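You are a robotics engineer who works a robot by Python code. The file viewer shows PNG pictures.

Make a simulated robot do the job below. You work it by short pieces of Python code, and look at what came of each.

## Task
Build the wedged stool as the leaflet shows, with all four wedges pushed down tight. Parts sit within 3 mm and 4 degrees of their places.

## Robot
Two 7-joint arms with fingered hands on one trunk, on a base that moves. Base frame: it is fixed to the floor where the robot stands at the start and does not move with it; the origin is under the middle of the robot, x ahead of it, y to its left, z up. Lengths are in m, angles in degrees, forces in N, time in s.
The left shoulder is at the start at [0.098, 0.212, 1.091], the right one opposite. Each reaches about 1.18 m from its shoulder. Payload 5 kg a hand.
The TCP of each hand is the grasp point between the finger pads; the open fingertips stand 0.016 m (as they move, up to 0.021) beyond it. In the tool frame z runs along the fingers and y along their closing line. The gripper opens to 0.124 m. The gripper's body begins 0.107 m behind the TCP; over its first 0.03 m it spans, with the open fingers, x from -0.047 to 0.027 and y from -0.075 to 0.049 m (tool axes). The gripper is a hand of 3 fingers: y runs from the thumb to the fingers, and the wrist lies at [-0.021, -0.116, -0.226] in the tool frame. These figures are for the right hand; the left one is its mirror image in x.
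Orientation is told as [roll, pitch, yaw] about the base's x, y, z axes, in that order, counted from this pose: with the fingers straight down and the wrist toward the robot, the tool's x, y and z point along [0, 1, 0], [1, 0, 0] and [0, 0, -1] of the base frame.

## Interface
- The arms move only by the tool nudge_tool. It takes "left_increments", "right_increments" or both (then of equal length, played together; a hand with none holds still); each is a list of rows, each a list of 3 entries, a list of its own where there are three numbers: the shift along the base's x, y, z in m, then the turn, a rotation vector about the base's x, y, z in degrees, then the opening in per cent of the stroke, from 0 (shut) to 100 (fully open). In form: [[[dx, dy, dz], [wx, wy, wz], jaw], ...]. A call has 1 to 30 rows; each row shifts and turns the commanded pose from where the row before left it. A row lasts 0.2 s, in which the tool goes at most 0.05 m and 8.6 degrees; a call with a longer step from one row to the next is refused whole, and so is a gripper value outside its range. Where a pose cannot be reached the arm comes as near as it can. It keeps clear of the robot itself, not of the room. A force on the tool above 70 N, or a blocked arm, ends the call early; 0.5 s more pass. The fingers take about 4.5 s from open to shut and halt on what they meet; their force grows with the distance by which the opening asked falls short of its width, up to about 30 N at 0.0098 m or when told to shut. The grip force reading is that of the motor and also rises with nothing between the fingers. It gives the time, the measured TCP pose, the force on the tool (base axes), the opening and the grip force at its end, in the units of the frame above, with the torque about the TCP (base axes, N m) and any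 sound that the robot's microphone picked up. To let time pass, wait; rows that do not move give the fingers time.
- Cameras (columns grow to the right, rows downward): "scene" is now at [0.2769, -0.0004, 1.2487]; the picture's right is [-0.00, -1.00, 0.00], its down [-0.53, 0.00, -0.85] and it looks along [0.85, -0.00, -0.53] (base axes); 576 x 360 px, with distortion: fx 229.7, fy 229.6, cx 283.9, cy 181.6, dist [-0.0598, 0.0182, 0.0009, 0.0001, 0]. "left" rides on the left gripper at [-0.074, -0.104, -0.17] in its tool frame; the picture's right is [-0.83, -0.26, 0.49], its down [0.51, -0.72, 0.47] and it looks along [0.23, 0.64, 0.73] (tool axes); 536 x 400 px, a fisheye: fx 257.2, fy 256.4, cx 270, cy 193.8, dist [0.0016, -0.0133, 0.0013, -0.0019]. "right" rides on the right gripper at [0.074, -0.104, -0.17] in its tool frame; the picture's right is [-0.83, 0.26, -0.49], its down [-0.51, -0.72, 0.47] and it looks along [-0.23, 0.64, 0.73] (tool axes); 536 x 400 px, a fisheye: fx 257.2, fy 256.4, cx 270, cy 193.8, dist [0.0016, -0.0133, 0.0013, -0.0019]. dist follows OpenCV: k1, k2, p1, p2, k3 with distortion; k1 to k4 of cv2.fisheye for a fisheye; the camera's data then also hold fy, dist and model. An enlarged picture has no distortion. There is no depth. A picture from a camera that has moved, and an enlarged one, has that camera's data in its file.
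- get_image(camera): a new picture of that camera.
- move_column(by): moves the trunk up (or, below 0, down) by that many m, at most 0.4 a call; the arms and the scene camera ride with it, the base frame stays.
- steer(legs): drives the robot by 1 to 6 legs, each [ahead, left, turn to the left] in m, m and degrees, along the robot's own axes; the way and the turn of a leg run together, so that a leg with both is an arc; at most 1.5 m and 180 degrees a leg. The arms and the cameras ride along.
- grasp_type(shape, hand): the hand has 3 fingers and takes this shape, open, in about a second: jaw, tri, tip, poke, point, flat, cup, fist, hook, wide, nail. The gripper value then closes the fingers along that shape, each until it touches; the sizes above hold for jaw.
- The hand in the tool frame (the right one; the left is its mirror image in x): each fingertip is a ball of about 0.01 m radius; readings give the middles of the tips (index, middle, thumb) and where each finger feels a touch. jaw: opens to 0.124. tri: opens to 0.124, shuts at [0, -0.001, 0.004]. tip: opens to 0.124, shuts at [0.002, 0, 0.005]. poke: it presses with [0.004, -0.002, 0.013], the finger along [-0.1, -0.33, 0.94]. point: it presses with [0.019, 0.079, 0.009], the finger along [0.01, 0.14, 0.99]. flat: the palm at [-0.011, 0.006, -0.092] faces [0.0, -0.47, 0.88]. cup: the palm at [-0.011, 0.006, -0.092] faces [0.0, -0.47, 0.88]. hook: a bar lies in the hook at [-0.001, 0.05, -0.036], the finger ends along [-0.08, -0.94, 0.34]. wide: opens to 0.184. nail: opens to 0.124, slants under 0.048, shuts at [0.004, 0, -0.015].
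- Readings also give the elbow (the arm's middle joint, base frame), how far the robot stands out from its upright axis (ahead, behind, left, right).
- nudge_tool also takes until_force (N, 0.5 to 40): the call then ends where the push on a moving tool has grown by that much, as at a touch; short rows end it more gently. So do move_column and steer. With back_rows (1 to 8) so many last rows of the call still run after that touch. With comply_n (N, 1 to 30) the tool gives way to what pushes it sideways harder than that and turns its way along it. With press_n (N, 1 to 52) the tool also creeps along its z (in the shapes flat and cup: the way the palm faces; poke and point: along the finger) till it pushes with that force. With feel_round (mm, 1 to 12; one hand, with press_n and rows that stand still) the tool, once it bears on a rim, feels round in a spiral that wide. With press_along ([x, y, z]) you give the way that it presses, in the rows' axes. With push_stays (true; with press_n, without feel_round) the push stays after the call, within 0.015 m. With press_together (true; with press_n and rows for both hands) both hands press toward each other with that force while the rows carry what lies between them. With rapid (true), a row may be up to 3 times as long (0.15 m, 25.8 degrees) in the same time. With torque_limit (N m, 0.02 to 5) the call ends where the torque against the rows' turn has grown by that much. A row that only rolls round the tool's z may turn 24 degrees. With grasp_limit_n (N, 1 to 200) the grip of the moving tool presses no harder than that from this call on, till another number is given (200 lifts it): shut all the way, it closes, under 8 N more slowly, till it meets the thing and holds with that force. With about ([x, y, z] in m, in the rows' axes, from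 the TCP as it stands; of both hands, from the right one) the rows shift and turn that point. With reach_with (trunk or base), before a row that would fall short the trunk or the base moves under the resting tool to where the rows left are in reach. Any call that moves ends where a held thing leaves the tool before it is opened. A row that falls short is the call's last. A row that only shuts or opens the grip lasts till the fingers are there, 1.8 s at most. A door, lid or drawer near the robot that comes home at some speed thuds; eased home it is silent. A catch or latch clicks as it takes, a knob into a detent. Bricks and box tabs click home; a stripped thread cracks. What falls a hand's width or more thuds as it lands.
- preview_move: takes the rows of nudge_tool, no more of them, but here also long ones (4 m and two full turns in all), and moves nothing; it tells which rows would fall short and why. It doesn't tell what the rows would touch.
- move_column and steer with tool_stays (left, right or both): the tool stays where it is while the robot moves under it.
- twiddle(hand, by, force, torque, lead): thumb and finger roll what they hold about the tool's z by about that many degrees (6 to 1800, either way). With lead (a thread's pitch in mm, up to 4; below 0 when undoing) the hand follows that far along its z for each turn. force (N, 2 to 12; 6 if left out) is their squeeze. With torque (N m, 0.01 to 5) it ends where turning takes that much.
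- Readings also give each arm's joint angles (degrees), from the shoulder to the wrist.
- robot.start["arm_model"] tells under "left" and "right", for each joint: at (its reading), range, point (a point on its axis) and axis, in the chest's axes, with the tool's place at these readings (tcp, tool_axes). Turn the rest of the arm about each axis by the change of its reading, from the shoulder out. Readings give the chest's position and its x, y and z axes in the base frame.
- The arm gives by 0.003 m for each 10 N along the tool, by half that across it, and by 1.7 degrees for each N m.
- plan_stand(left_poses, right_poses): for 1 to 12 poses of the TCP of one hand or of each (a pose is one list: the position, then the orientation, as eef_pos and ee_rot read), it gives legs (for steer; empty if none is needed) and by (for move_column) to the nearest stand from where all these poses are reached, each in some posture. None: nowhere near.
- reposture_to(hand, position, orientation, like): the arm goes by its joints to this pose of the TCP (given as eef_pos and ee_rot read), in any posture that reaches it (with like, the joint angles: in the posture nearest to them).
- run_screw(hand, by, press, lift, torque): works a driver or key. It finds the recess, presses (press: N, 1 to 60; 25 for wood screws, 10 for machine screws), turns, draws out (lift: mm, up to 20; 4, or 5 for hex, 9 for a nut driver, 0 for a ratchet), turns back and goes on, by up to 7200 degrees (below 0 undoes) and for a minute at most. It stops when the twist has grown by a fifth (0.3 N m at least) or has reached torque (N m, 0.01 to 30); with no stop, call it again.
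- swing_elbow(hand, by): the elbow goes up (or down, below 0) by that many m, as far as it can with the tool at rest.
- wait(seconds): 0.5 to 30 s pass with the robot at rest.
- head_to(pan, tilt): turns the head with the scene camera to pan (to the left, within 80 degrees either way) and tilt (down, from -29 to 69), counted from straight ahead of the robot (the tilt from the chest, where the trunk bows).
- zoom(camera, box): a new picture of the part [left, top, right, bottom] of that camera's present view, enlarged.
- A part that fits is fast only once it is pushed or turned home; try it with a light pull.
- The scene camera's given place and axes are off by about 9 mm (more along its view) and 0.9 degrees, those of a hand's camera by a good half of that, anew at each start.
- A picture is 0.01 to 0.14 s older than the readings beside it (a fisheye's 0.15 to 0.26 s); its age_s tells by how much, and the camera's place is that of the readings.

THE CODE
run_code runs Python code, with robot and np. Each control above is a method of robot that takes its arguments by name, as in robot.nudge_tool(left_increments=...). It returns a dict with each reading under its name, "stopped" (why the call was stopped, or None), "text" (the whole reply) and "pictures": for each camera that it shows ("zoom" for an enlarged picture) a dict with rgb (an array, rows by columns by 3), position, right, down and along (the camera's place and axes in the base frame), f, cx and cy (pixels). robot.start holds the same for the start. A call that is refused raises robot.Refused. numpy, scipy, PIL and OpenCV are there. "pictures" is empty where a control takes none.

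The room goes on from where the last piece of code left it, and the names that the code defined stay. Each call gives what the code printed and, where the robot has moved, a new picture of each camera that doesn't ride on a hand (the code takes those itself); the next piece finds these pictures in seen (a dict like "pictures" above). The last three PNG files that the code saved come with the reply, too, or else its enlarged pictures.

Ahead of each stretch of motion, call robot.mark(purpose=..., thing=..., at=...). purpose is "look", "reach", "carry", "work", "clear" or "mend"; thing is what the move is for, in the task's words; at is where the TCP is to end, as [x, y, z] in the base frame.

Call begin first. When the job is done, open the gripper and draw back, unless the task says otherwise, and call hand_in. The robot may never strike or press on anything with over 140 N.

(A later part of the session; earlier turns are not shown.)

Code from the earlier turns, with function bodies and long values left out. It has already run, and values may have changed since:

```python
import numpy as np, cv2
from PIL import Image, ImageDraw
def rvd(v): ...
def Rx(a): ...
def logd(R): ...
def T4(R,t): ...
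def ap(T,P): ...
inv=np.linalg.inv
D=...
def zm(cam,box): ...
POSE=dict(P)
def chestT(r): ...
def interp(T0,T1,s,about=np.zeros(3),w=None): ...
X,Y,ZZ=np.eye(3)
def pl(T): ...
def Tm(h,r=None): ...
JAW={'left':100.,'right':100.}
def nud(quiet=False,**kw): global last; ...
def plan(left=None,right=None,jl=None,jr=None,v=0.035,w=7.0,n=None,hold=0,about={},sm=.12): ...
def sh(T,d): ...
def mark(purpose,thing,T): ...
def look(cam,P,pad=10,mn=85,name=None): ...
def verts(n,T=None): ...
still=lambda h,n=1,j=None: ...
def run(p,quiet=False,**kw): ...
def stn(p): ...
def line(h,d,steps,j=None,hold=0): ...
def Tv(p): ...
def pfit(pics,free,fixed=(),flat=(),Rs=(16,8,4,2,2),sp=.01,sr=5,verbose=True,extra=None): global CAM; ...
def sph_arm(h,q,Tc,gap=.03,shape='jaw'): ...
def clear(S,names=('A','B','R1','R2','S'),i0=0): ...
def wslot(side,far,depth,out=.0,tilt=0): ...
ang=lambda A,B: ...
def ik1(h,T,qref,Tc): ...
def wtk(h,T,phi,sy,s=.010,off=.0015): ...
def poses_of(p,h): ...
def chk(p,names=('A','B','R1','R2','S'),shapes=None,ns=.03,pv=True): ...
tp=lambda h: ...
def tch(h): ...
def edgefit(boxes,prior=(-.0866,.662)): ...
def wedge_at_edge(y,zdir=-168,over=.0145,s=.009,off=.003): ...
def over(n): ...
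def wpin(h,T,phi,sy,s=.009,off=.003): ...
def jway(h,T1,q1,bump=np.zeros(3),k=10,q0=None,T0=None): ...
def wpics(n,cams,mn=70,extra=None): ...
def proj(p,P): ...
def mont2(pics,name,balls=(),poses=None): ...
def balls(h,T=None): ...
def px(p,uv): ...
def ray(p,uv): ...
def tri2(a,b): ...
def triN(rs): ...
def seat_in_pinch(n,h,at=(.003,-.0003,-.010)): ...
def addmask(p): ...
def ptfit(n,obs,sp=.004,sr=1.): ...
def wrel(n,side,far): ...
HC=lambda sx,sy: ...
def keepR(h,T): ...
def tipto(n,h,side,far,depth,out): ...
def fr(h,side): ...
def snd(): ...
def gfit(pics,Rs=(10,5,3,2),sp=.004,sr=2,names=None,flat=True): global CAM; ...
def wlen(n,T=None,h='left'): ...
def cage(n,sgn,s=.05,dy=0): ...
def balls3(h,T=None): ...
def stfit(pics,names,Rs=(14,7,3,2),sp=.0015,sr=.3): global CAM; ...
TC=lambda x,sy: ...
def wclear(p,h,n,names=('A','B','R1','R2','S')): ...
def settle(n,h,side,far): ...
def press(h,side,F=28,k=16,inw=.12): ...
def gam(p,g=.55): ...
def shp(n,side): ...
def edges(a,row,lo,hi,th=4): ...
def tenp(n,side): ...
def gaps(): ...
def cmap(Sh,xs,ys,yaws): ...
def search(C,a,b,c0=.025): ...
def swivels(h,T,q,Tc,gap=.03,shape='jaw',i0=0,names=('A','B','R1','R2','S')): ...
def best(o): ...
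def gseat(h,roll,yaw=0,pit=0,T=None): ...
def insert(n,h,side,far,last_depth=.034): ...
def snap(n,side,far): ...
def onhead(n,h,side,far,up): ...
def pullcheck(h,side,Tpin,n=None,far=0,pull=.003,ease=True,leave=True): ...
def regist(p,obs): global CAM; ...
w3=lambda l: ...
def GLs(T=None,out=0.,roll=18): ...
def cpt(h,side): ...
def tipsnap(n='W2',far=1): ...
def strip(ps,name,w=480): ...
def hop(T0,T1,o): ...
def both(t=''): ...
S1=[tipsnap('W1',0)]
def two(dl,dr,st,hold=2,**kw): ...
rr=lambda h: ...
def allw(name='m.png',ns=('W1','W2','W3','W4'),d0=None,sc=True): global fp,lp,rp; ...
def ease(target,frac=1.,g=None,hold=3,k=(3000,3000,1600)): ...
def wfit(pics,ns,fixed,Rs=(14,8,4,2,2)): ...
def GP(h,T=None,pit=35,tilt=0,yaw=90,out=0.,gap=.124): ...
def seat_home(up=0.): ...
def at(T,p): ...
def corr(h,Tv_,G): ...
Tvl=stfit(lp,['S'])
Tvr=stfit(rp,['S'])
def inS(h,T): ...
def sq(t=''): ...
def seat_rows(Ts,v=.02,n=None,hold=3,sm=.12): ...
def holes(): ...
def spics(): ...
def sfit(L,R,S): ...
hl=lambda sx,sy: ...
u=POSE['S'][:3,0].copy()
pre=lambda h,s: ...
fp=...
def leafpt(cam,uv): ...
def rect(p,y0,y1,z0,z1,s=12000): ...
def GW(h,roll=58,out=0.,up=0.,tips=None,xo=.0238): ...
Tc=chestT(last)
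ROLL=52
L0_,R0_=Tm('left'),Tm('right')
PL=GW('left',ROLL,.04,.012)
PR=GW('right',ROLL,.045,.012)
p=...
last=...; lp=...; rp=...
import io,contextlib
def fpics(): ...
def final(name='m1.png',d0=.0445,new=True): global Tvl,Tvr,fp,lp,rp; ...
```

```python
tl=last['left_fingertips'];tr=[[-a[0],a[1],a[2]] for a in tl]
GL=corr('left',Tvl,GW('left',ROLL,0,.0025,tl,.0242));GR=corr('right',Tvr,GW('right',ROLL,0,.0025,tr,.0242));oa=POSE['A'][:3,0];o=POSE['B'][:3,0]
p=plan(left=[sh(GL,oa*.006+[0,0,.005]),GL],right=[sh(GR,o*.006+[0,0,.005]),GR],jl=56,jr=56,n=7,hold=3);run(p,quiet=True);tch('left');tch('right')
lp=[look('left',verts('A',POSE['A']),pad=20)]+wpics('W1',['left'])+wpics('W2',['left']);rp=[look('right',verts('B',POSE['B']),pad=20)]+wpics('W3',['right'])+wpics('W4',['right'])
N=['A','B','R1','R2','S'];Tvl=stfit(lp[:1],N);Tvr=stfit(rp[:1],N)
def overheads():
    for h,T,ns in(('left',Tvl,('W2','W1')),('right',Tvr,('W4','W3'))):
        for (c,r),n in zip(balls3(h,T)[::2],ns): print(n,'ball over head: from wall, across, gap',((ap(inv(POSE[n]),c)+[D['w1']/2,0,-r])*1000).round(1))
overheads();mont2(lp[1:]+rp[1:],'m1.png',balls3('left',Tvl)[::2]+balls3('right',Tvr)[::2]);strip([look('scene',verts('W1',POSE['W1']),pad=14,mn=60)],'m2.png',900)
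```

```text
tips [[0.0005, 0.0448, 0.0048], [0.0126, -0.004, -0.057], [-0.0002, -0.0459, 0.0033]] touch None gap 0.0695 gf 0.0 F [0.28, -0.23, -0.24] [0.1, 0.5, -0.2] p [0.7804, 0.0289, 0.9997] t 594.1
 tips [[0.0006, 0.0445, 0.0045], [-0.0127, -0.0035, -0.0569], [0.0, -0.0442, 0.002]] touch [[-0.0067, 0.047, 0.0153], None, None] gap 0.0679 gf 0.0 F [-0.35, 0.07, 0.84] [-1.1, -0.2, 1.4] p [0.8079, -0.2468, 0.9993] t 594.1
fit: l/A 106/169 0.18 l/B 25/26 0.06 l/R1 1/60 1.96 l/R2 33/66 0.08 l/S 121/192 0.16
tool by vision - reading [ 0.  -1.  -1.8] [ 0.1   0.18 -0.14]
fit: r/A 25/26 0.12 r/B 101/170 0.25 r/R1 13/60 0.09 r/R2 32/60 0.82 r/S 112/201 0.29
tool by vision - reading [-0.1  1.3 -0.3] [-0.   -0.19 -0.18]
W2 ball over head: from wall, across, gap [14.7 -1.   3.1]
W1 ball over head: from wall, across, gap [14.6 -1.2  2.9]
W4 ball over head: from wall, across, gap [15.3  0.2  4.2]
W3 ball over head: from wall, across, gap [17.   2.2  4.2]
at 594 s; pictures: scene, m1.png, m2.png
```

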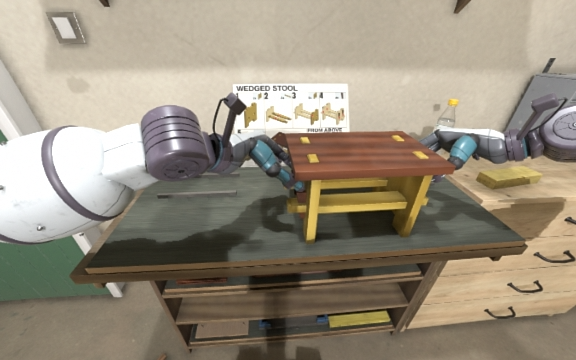

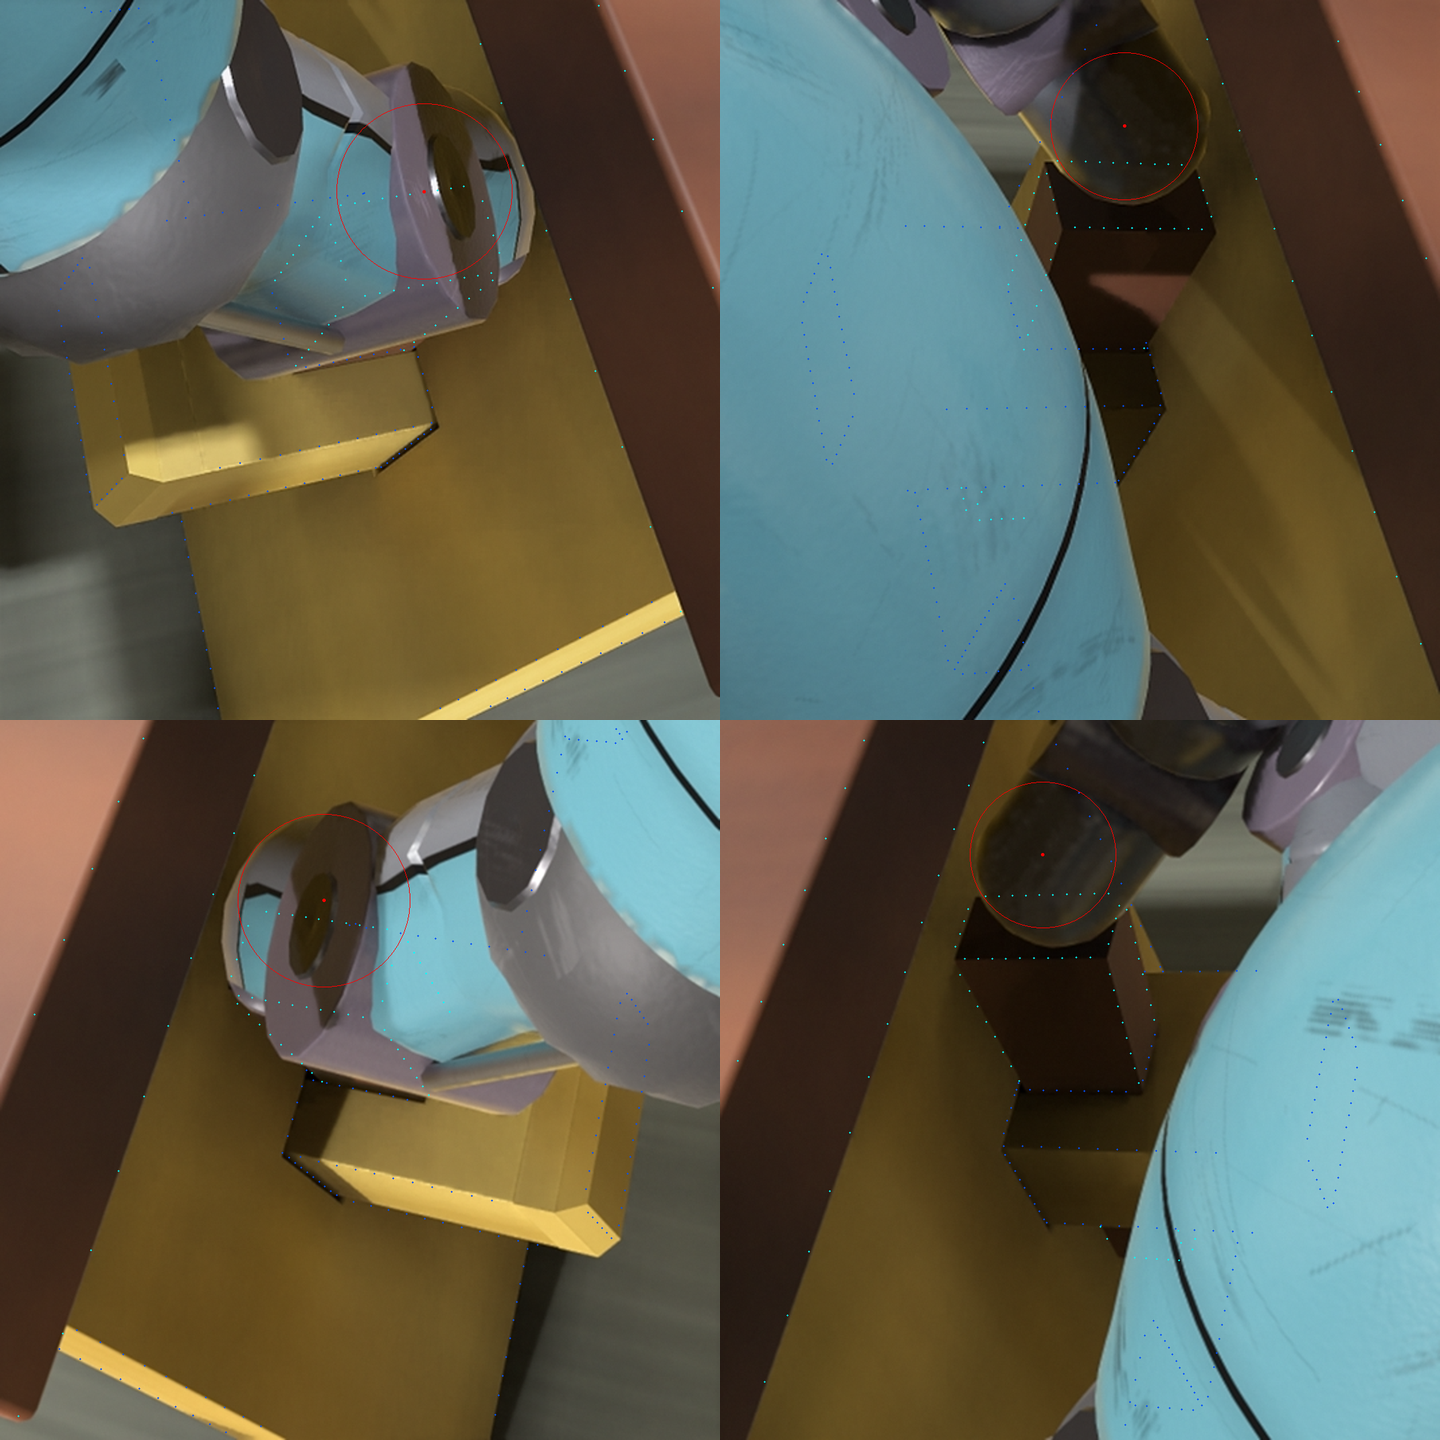

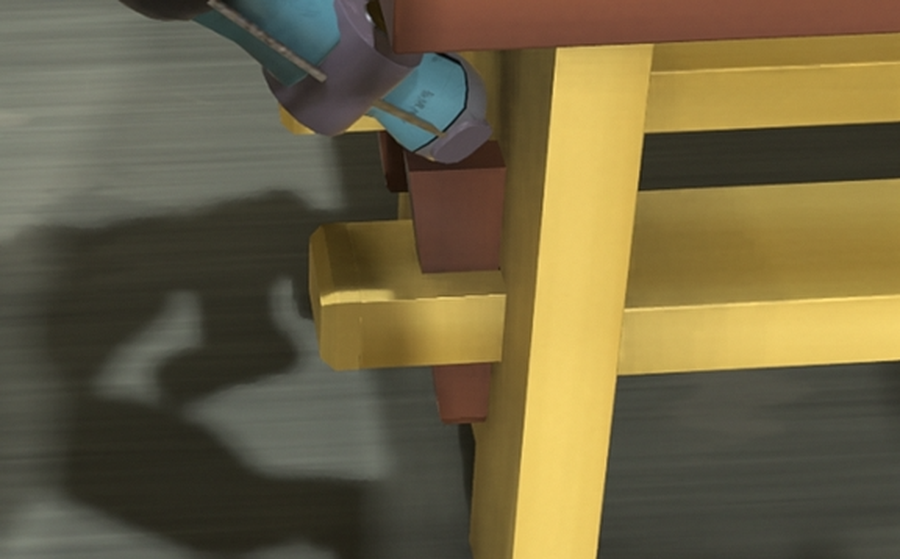

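```python
def four(t=''):
    for h,s,ns in(('left','A',('W2',None,'W1')),('right','B',('W4',None,'W3'))):
        F=np.array(last[h+'_mean force']);M=np.array(last[h+'_moment']);tc=last.get(h+'_touch') or [None]*3
        cs=[None if a is None else ap(Tm(h),a) for a in tc];fwd=POSE['B'][:3,1];ax=np.cross(fwd,ZZ);d=(M@ax)/.045
        print(t,h,'F',(POSE[s][:3,:3].T@F).round(1),'far/near %.1f %.1f'%((F[2]+d)/2,(F[2]-d)/2),[(n,((ap(inv(POSE[n]),c)+[D['w1']/2,0,0])*1000).round(1).tolist()) for n,c in zip(ns,cs) if c is not None and n],(np.array(last[h+'_fingertips'])[::2]*1000).round(1).tolist())
    snd()
mark('work','wedges',sh(Tm('left'),[0,0,-.006]))
fwd=POSE['B'][:3,1]
nud(quiet=True,left_increments=line('left',-ZZ-oa*.05,[.002,.003,.0025],hold=2),right_increments=line('right',-ZZ-o*.05,[.0015,.003,.002],hold=2));four();S1.append(tipsnap('W1',0))
two(-ZZ,-ZZ,[.003,.003]);four();S1.append(tipsnap('W1',0));strip(S1[-3:],'s2.png')
```

```text
left F [ 1.2 -0.6 11.3] far/near 7.7 3.7 [('W2', [12.6, -3.8, -0.4]), ('W1', [9.7, 3.1, -1.4])] [[-0.9, 44.6, 4.1], [-0.6, -45.9, 2.8]]
 right F [1.1 0.6 6. ] far/near 0.1 5.9 [('W3', [9.7, -2.4, -0.6])] [[0.6, 44.5, 4.5], [1.9, -45.1, 3.6]]
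 left F [ 0.7 -1.4 21.7] far/near 13.2 8.5 [('W2', [11.2, -2.9, -0.3]), ('W1', [10.5, 3.6, -1.1])] [[-0.1, 45.1, 4.5], [-1.1, -44.6, 4.0]]
 right F [-0.1  1.6 15.4] far/near 3.2 12.2 [('W4', [13.0, 3.5, -3.8]), ('W3', [10.2, -2.6, -2.6])] [[0.1, 45.3, 4.9], [2.9, -44.8, 3.1]]
at 597 s; pictures: scene, s2.png
```

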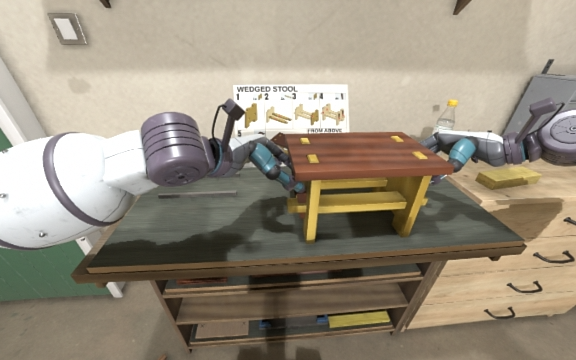

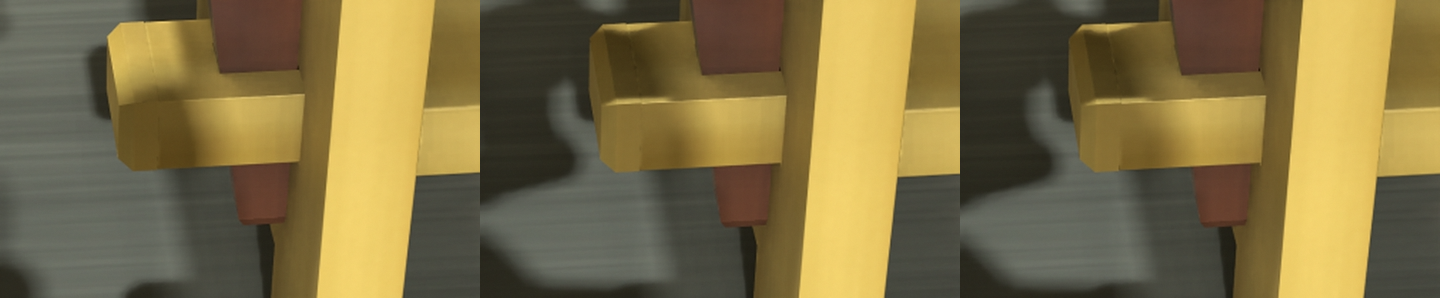

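```python
def tilt_rows(h,dz,deg,n=2,hold=2): return [[(ZZ*dz/n).tolist(),(u*deg/n).tolist(),JAW[h]]]*n+still(h,hold)
nud(quiet=True,left_increments=tilt_rows('left',-.002,-.8),right_increments=tilt_rows('right',-.0055,1.8));four();S1.append(tipsnap('W1',0))
strip(wpics('W3',['right'])+wpics('W4',['right'])+wpics('W2',['left']),'m1.png')
```

```text
left F [ 0.4 -4.3 25.8] far/near 12.7 13.1 [('W2', [13.4, -1.6, 1.1]), ('W1', [9.7, 3.2, -1.4])] [[0.3, 43.4, 5.3], [-1.5, -44.8, 4.3]]
 right F [ 2.4  0.7 20.8] far/near 22.1 -1.3 [('W4', [12.2, 2.8, -2.9])] [[0.6, 43.4, 4.8], [-1.9, -46.8, 3.6]]
at 598 s; pictures: scene, m1.png
```

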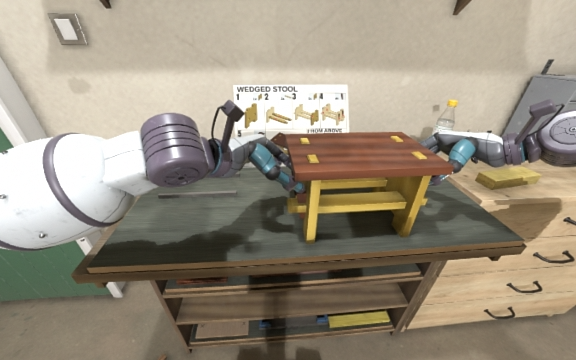

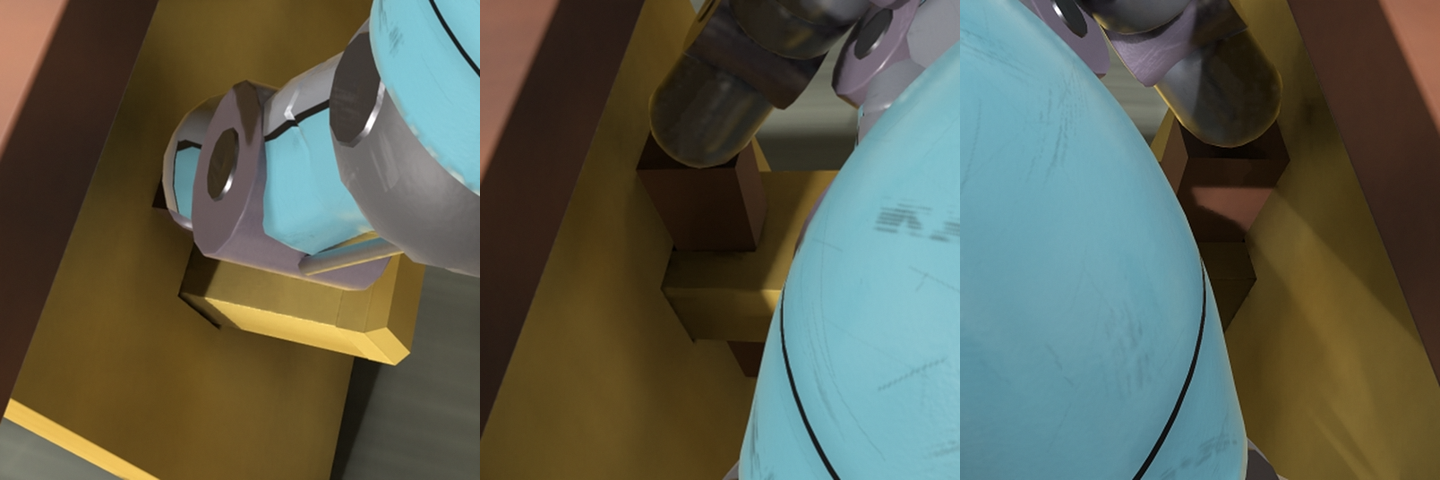

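```python
nud(quiet=True,left_increments=still('left',4),right_increments=tilt_rows('right',-.0015,-2.0));four()
strip(wpics('W3',['right'])+wpics('W4',['right'])+wpics('W2',['left']),'m1.png')
```

```text
left F [ 0.1 -4.9 23.8] far/near 14.9 8.9 [('W2', [12.0, -1.6, 0.9]), ('W1', [8.6, 4.1, -0.8])] [[-0.8, 43.1, 6.3], [-2.7, -45.5, 3.7]]
 right F [-0.4  0.5 23.4] far/near 20.7 2.7 [('W4', [12.0, 1.7, -3.6]), ('W3', [10.3, -4.1, -7.2])] [[0.1, 43.7, 4.7], [0.7, -46.0, 3.7]]
at 600 s; pictures: scene, m1.png
```

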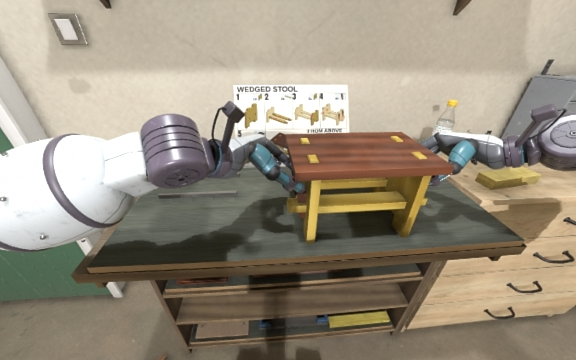

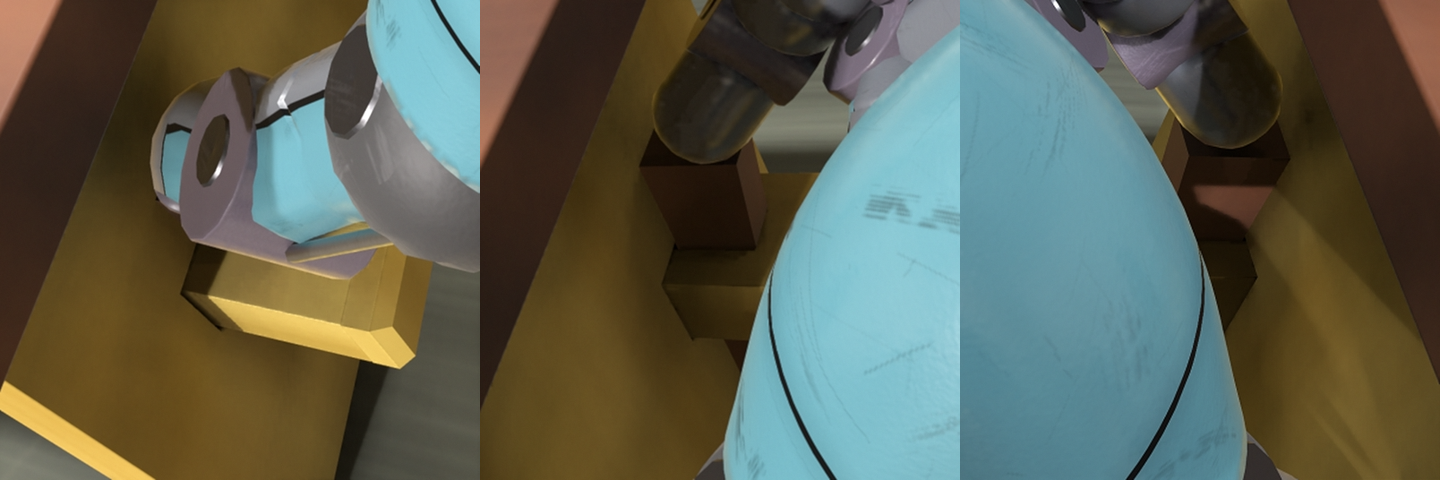

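```python
Wk={n:POSE[n].copy() for n in('W1','W2','W3','W4')};final(d0=.046)
```

```text
['frame moved [ 0.  -0.1  0. ] [0. 0. 0.]', 'tool by vision - reading [ 0.8 -0.1 -1. ] [ 0.21  0.16 -0.37]', 'tool by vision - reading [0.5 0.2 0.1] [ 0.1  -0.21 -0.08]']
R1 A gap at corners [-0.16 -0.15 -0.2  -0.19] across,up 0.07 -0.4
R1 B gap at corners [0.73 0.61 0.88 0.76] across,up -0.29 -0.06
R2 A gap at corners [0.36 0.42 0.45 0.5 ] across,up -0.03 -0.16
R2 B gap at corners [0.46 0.29 0.49 0.33] across,up -0.23 -0.2
side spacing at tenons, feet [219.25 219.51 220.34 220.6 ]
A near tenon top - hole bottom (along, across, up) mm [-0.43 -0.76 19.82]
A far tenon top - hole bottom (along, across, up) mm [-0.63 -0.93 19.65]
B near tenon top - hole bottom (along, across, up) mm [ 0.57 -0.34 19.45]
B far tenon top - hole bottom (along, across, up) mm [ 0.64 -0.5  19.4 ]
W1 tip (out,across,up) mm [ -0.3  -1.2 -45.1] head [ 0.2  1.2 25.4] rot [-1.9  0.3 -0.1]
W2 tip (out,across,up) mm [ -1.2  -5.  -47.4] head [ 1.5  5.  22.4] rot [-8.1  2.2 -0.1]
W3 tip (out,across,up) mm [  0.  -0. -46.] head [ 0.  -0.  24.5] rot [-0.  0. -0.]
W4 tip (out,across,up) mm [ -2.5   1.7 -53.8] head [ 0.2 -1.7 16.7] rot [ 2.7  2.3 -0. ]
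at 600 s; pictures: m1.png
```

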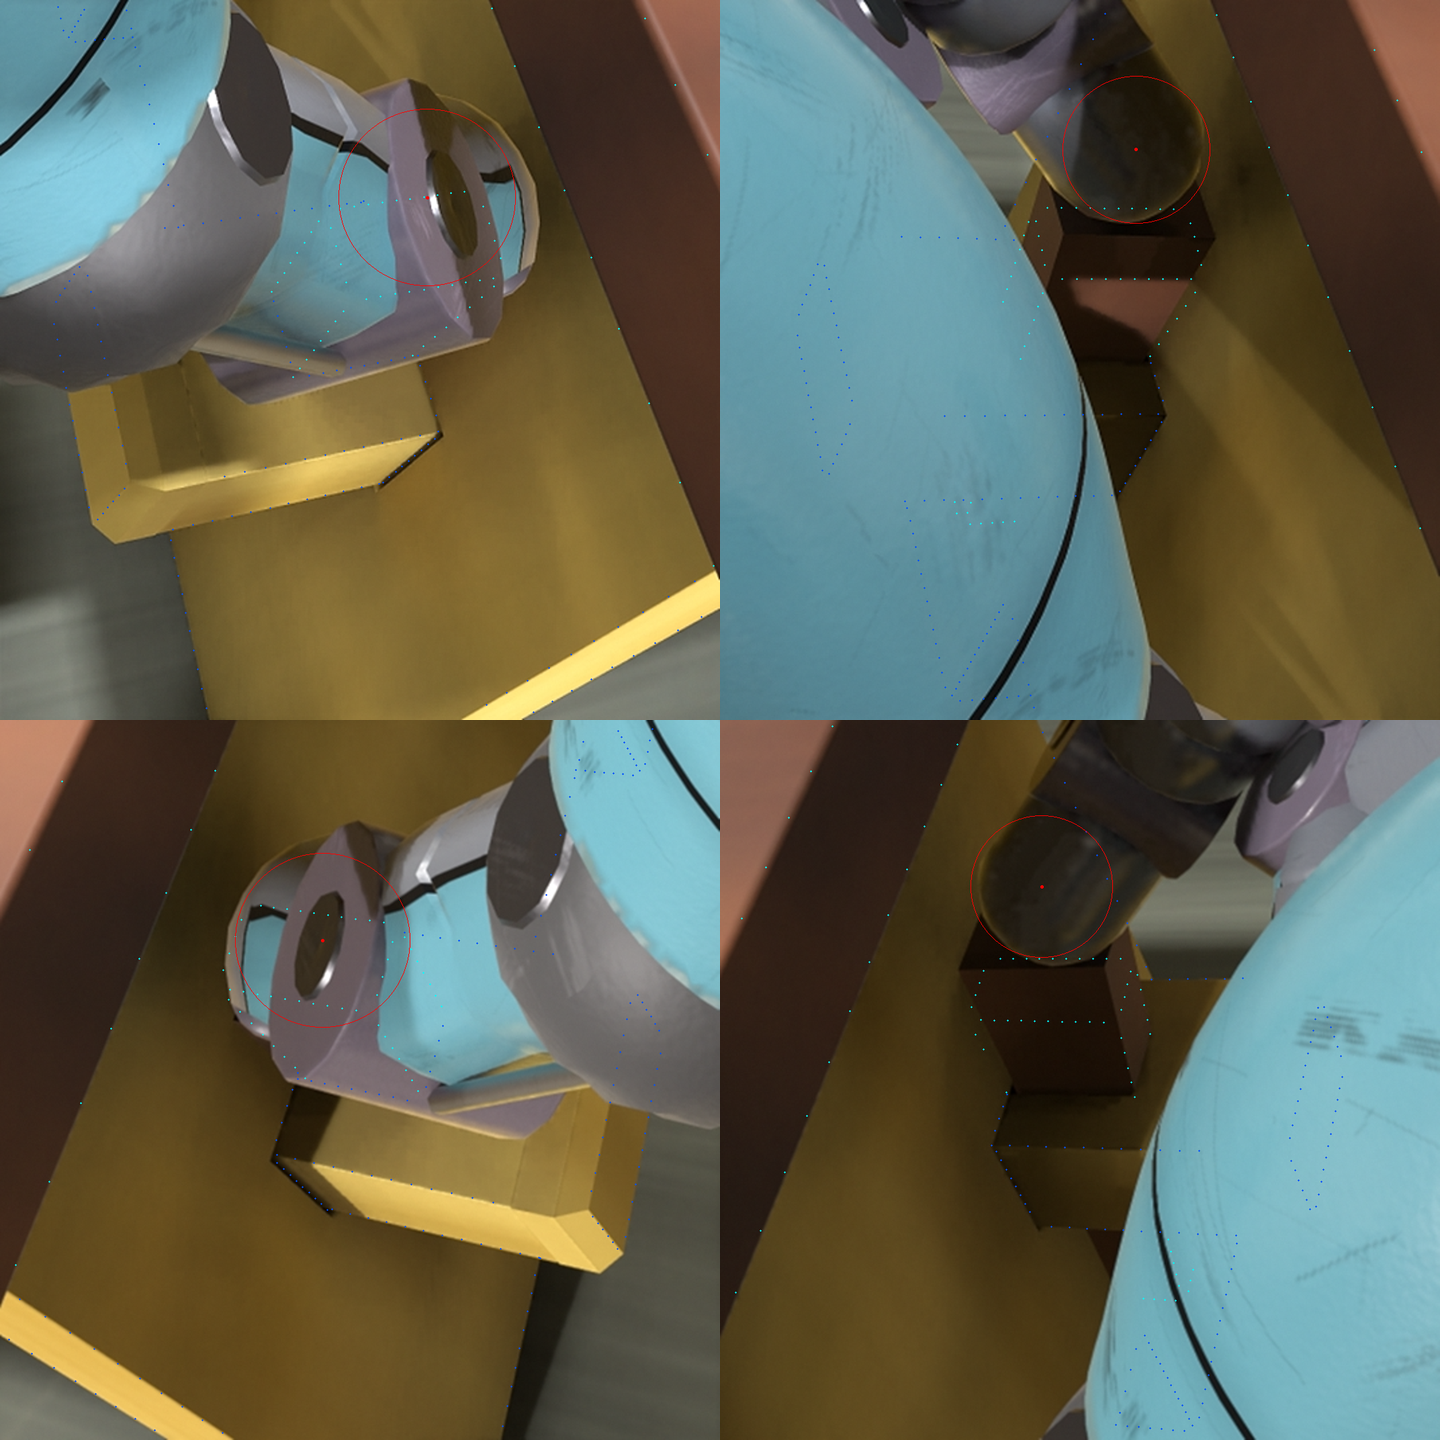

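```python
POSE.update(Wk)
nud(quiet=True,left_increments=tilt_rows('left',-.0005,-.5),right_increments=tilt_rows('right',-.001,-1.8));four();S1.append(tipsnap('W1',0));strip(S1[-4:],'s2.png')
```

```text
left F [ 0.7 -5.3 24.2] far/near 11.6 12.7 [('W2', [13.8, -2.0, -0.8]), ('W1', [10.6, 4.3, -2.6])] [[0.7, 43.9, 4.4], [-2.7, -45.5, 3.7]]
 right F [-0.5  0.  23.9] far/near 16.0 7.8 [('W4', [12.3, 1.7, -4.1]), ('W3', [9.7, -3.6, -8.4])] [[-0.7, 44.4, 5.0], [2.1, -45.8, 3.5]]
at 601 s; pictures: scene, s2.png
```

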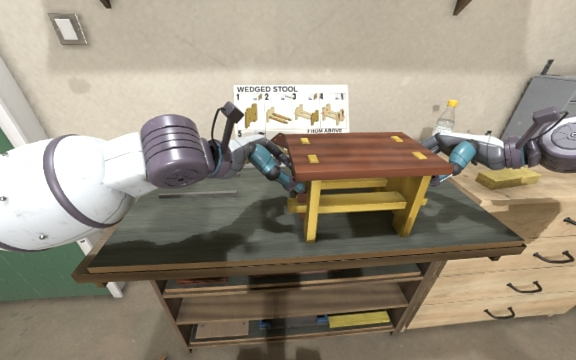

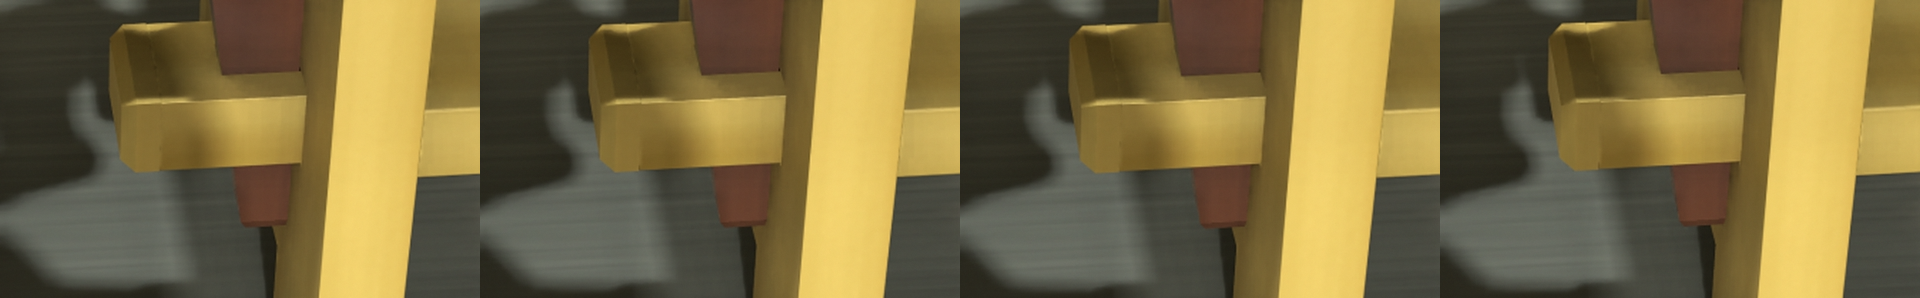

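```python
mark('clear','wedges',sh(Tm('left'),oa*.13+[0,0,.04]))
def away(h,ov,up): return line(h,ZZ+ov*.04,[up*.22,up*.39,up*.39])+line(h,ov+ZZ*.25,[.010,.022])+line(h,ov+ZZ*.15,[.032,.032,.024,.012],100,hold=3)
nud(quiet=True,left_increments=away('left',oa,.0165),right_increments=away('right',o,.018));tch('left');tch('right');snd()
last=robot.wait(seconds=1);POSE['W3']=wslot('B',0,.049);POSE['W4']=wslot('B',1,.046)
final(d0=.0465)
```

```text
tips [[0.0001, 0.0713, 0.0029], [0.0126, -0.004, -0.057], [-0.0005, -0.0736, 0.0019]] touch None gap 0.1195 gf 0.1 F [-0.27, 0.15, -0.06] [0.4, -0.1, 0.4] p [0.768, 0.156, 1.022] t 603.5
 tips [[0.0014, 0.0708, 0.0025], [-0.0127, -0.0035, -0.0569], [-0.0004, -0.0718, 0.003]] touch None gap 0.1111 gf 0.1 F [-0.3, -0.24, 0.07] [-0.3, -0.3, -0.3] p [0.8208, -0.3746, 1.021] t 603.5
['frame moved [ 0.  -0.5 -0. ] [-0.  -0.  -0.1]', 'tool by vision - reading [-1.1 -0.6 -1.6] [ 0.23  0.18 -0.17]', 'tool by vision - reading [-1.2  0.6 -1.5] [-0.03  0.19 -0.21]', 'tool by vision - reading [-1.4 -0.9 -0.7] [ 0.   -0.13 -0.15]']
R1 A gap at corners [0.49 0.49 0.47 0.47] across,up 0.45 -0.69
R1 B gap at corners [0.38 0.25 0.42 0.29] across,up 0.51 -0.59
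R2 A gap at corners [0.48 0.5  0.51 0.52] across,up -0.08 -0.39
R2 B gap at corners [0.42 0.28 0.41 0.27] across,up -0.4 -0.34
side spacing at tenons, feet [219.36 219.4  220.68 220.72]
A near tenon top - hole bottom (along, across, up) mm [-0.55 -0.56 19.93]
A far tenon top - hole bottom (along, across, up) mm [-0.6  -0.72 19.75]
B near tenon top - hole bottom (along, across, up) mm [ 0.58 -0.16 19.56]
B far tenon top - hole bottom (along, across, up) mm [ 0.56 -0.32 19.44]
W1 tip (out,across,up) mm [ -0.3  -1.4 -44.6] head [ 0.2  1.4 25.9] rot [-2.3  0.4  0.2]
W2 tip (out,across,up) mm [ -0.9  -0.7 -45.4] head [-0.7  0.7 25.1] rot [-1.1  0.2  0.2]
W3 tip (out,across,up) mm [ -0.6   1.2 -46.2] head [-1.6 -1.2 24.3] rot [ 1.9 -0.8 -0. ]
W4 tip (out,across,up) mm [ -1.2  -1.3 -47.8] head [-0.7  1.2 22.7] rot [-2.   0.4  0.2]
at 611 s; pictures: scene, m1.png
```

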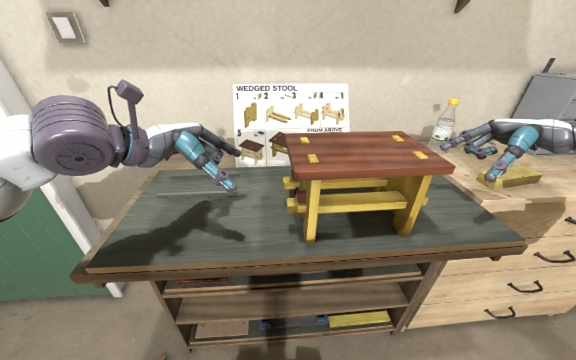

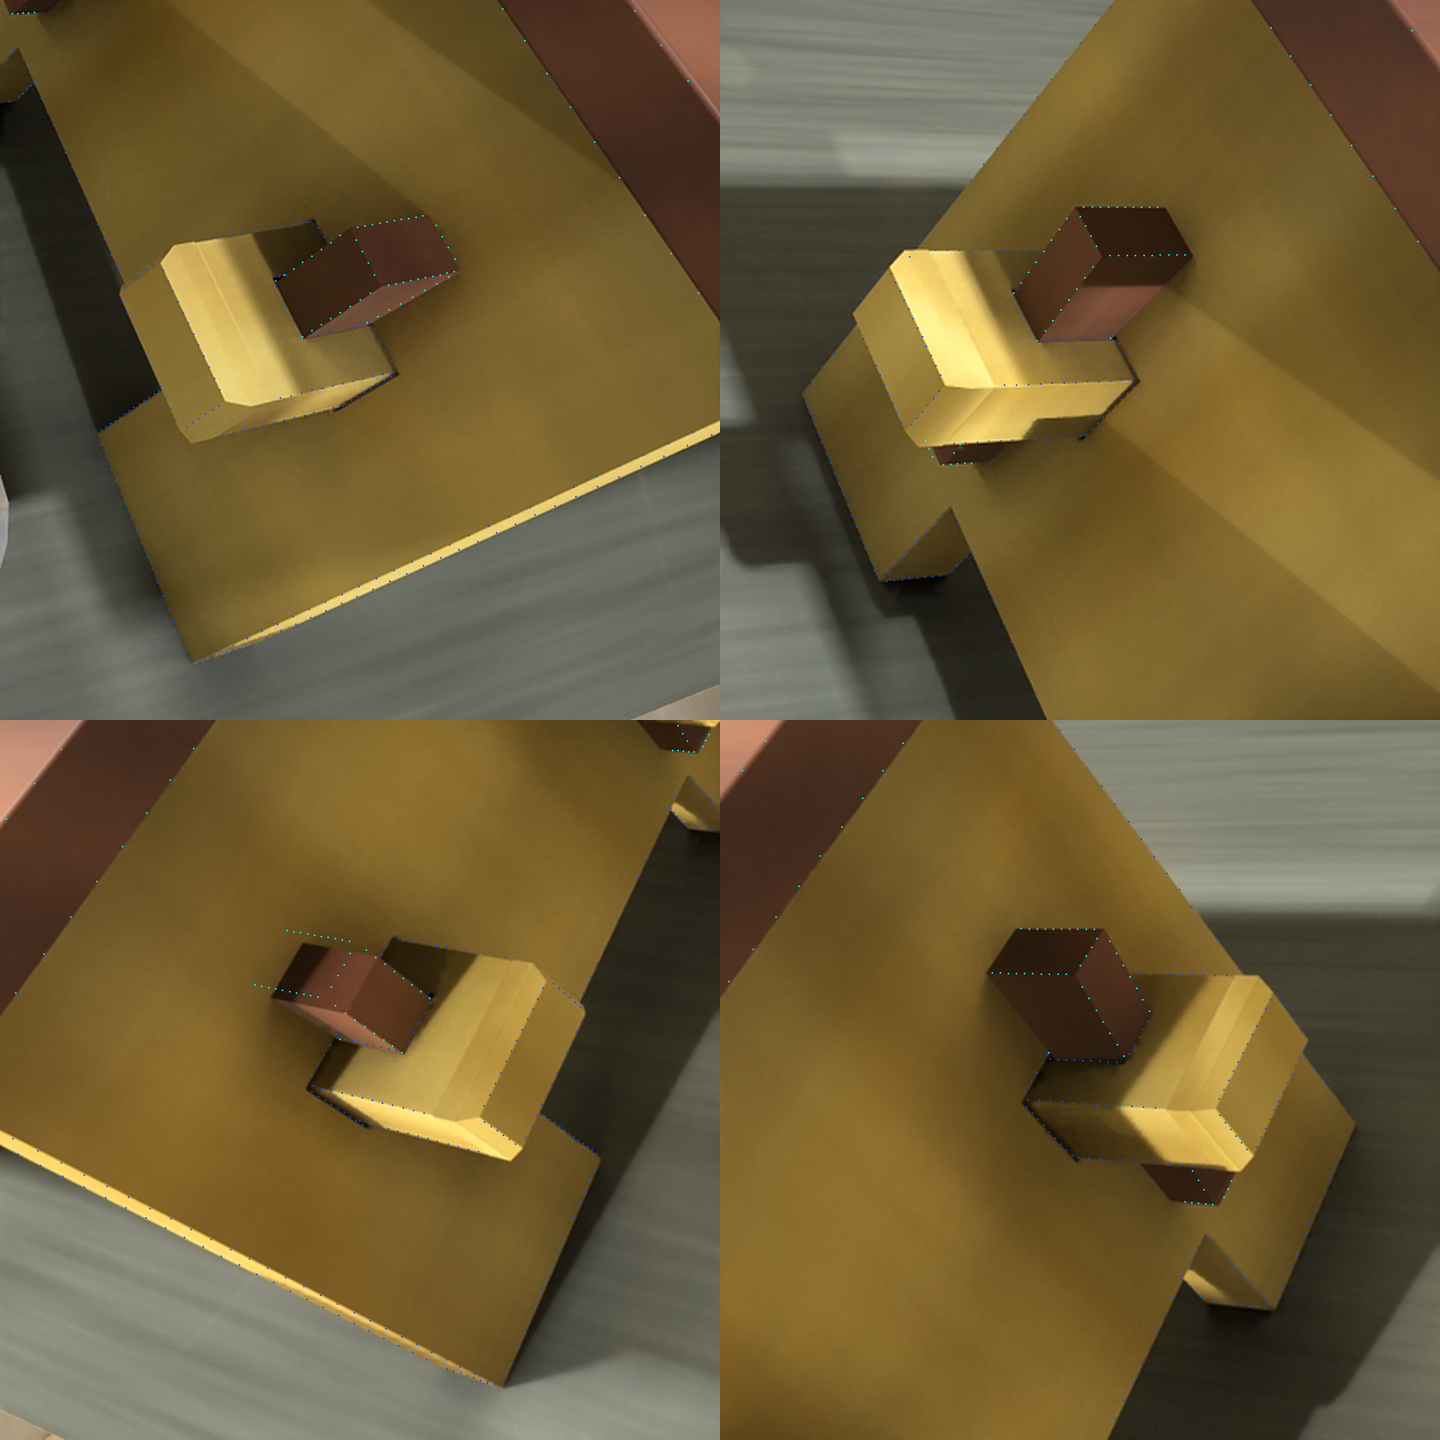

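```python
POSE['W3']=wslot('B',0,.0505)@T4(Rx(-1.5),[0,.0009,0]);wfit(rp,['W3'],['B','R1','R2','S'],Rs=(8,4,2,2))
A_=POSE['A']
for n in('B','R1','R2','S','W1','W2','W3','W4'):
    R=A_[:3,:3].T@POSE[n][:3,:3];print(n,'angle off square %.2f'%np.linalg.norm(logd(np.round(R).T@R)),'pos in A',(ap(inv(A_),POSE[n][:3,3])*1000).round(1))
mont2(rp[1:],'m1.png');z=zm('scene',[130,70,560,290]);Image.fromarray(z['rgb']).resize((z['rgb'].shape[1]*2,z['rgb'].shape[0]*2),Image.BICUBIC).save('m2.png')
```

```text
W3 moved mm [0.  0.1 0.2] deg [ 0.07  2.13 -0.03] sd [0.2 1.7 2.1] [2.25 0.98 0.29]
W3 tip (out,across,up) mm [ -0.3  -2.2 -50.2] head [ 0.1  2.2 20.2] rot [-3.6  0.3 -0. ]
B angle off square 0.42 pos in A [-220.7    0.1   -0.1]
R1 angle off square 1.12 pos in A [-110.1  -45.5   78.4]
R2 angle off square 0.55 pos in A [-110.1   44.9   78.6]
S angle off square 0.14 pos in A [-109.7    0.6  179.2]
W1 angle off square 2.31 pos in A [ 19.1  46.4 113.3]
W2 angle off square 1.11 pos in A [ 18.2 -45.  112.2]
W3 angle off square 3.57 pos in A [-238.8   42.6  107.5]
W4 angle off square 2.00 pos in A [-238.1  -46.8  109.8]
at 613 s; pictures: m1.png, m2.png
```

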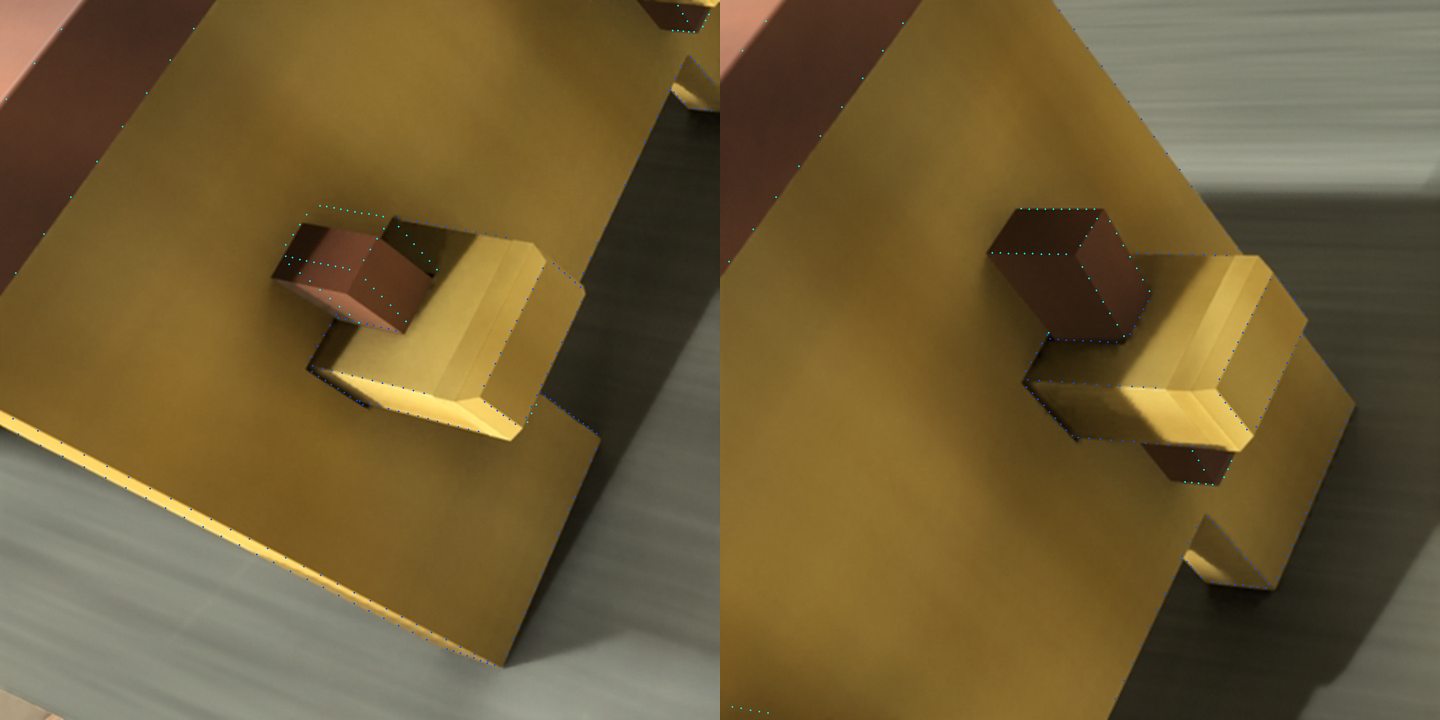

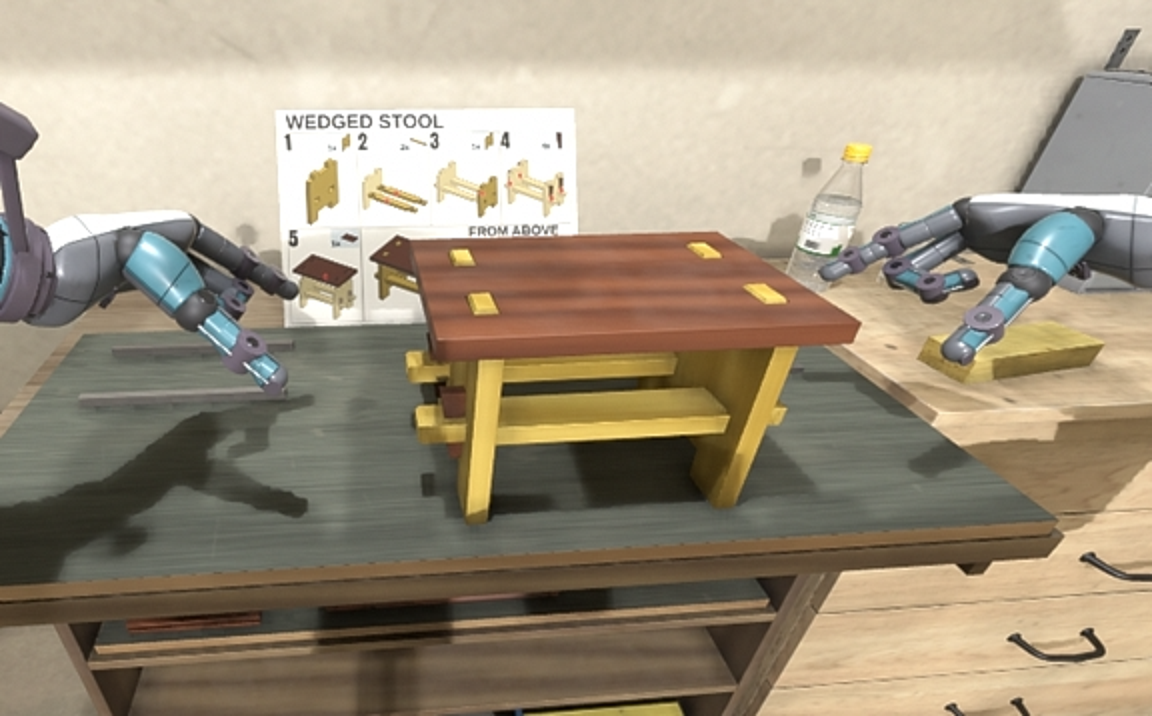

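```python
from scipy.optimize import least_squares
q=rp[1];sc=q['rgb'].shape[1]/720;obs=(np.array([[304,223],[379,237],[346,293],[272,277],[404,333],[433,277]])+.5)*sc-.5
def w3(x): return wslot('B',0,x[0])@T4(np.eye(3),[x[1],x[2],-.03])@T4(rvd(x[3:6]),[0,0,0])@T4(np.eye(3),[0,0,.03])
def res(x):
    hh_=D['wl']-x[0];w=D['w1']/2;t=D['wt']/2;wb=w-(D['w1']-D['w0'])*hh_/D['wl']
    P=ap(w3(x),[[-w,t,0],[w,t,0],[w,-t,0],[-w,-t,0],[wb,-t,-hh_],[wb,t,-hh_]]);return np.r_[(proj(q,'right',P)-obs).ravel(),x[1]/.0003,x[2]/.0005,x[4]/.4,x[5]/2]
r=least_squares(res,[.049,0,0,0,0,0],x_scale=[.001,.001,.001,1,1,1]);print((r.x[:3]*1000).round(1),r.x[3:].round(1),r.fun.round(1));POSE['W3']=w3(r.x);wrel('W3','B',0);mont2(rp[1:2],'m1.png')
```

```text
[51.4 -0.3  0. ] [ 2.3 -0.4 -0.7] [-0.8 -0.5 -0.2  0.3  1.4  0.4 -0.5 -0.6  0.7 -0.2  0.1  1.  -0.9  0.1 -1.1 -0.3]
W3 tip (out,across,up) mm [  0.1   1.8 -51.4] head [-0.5 -1.  19.1] rot [ 2.3 -0.4 -0.7]
at 613 s; pictures: m1.png
```

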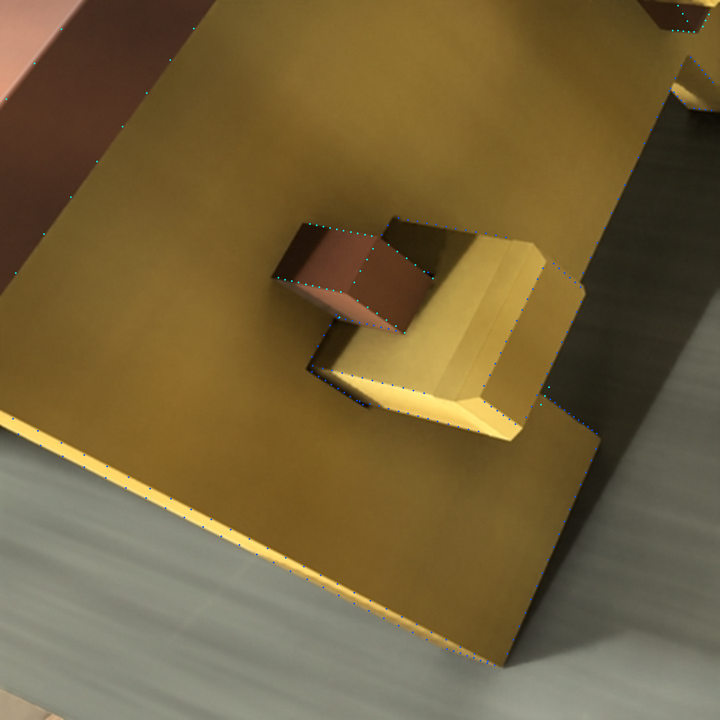

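Request:
hand_in()

```text
Handed in.
```

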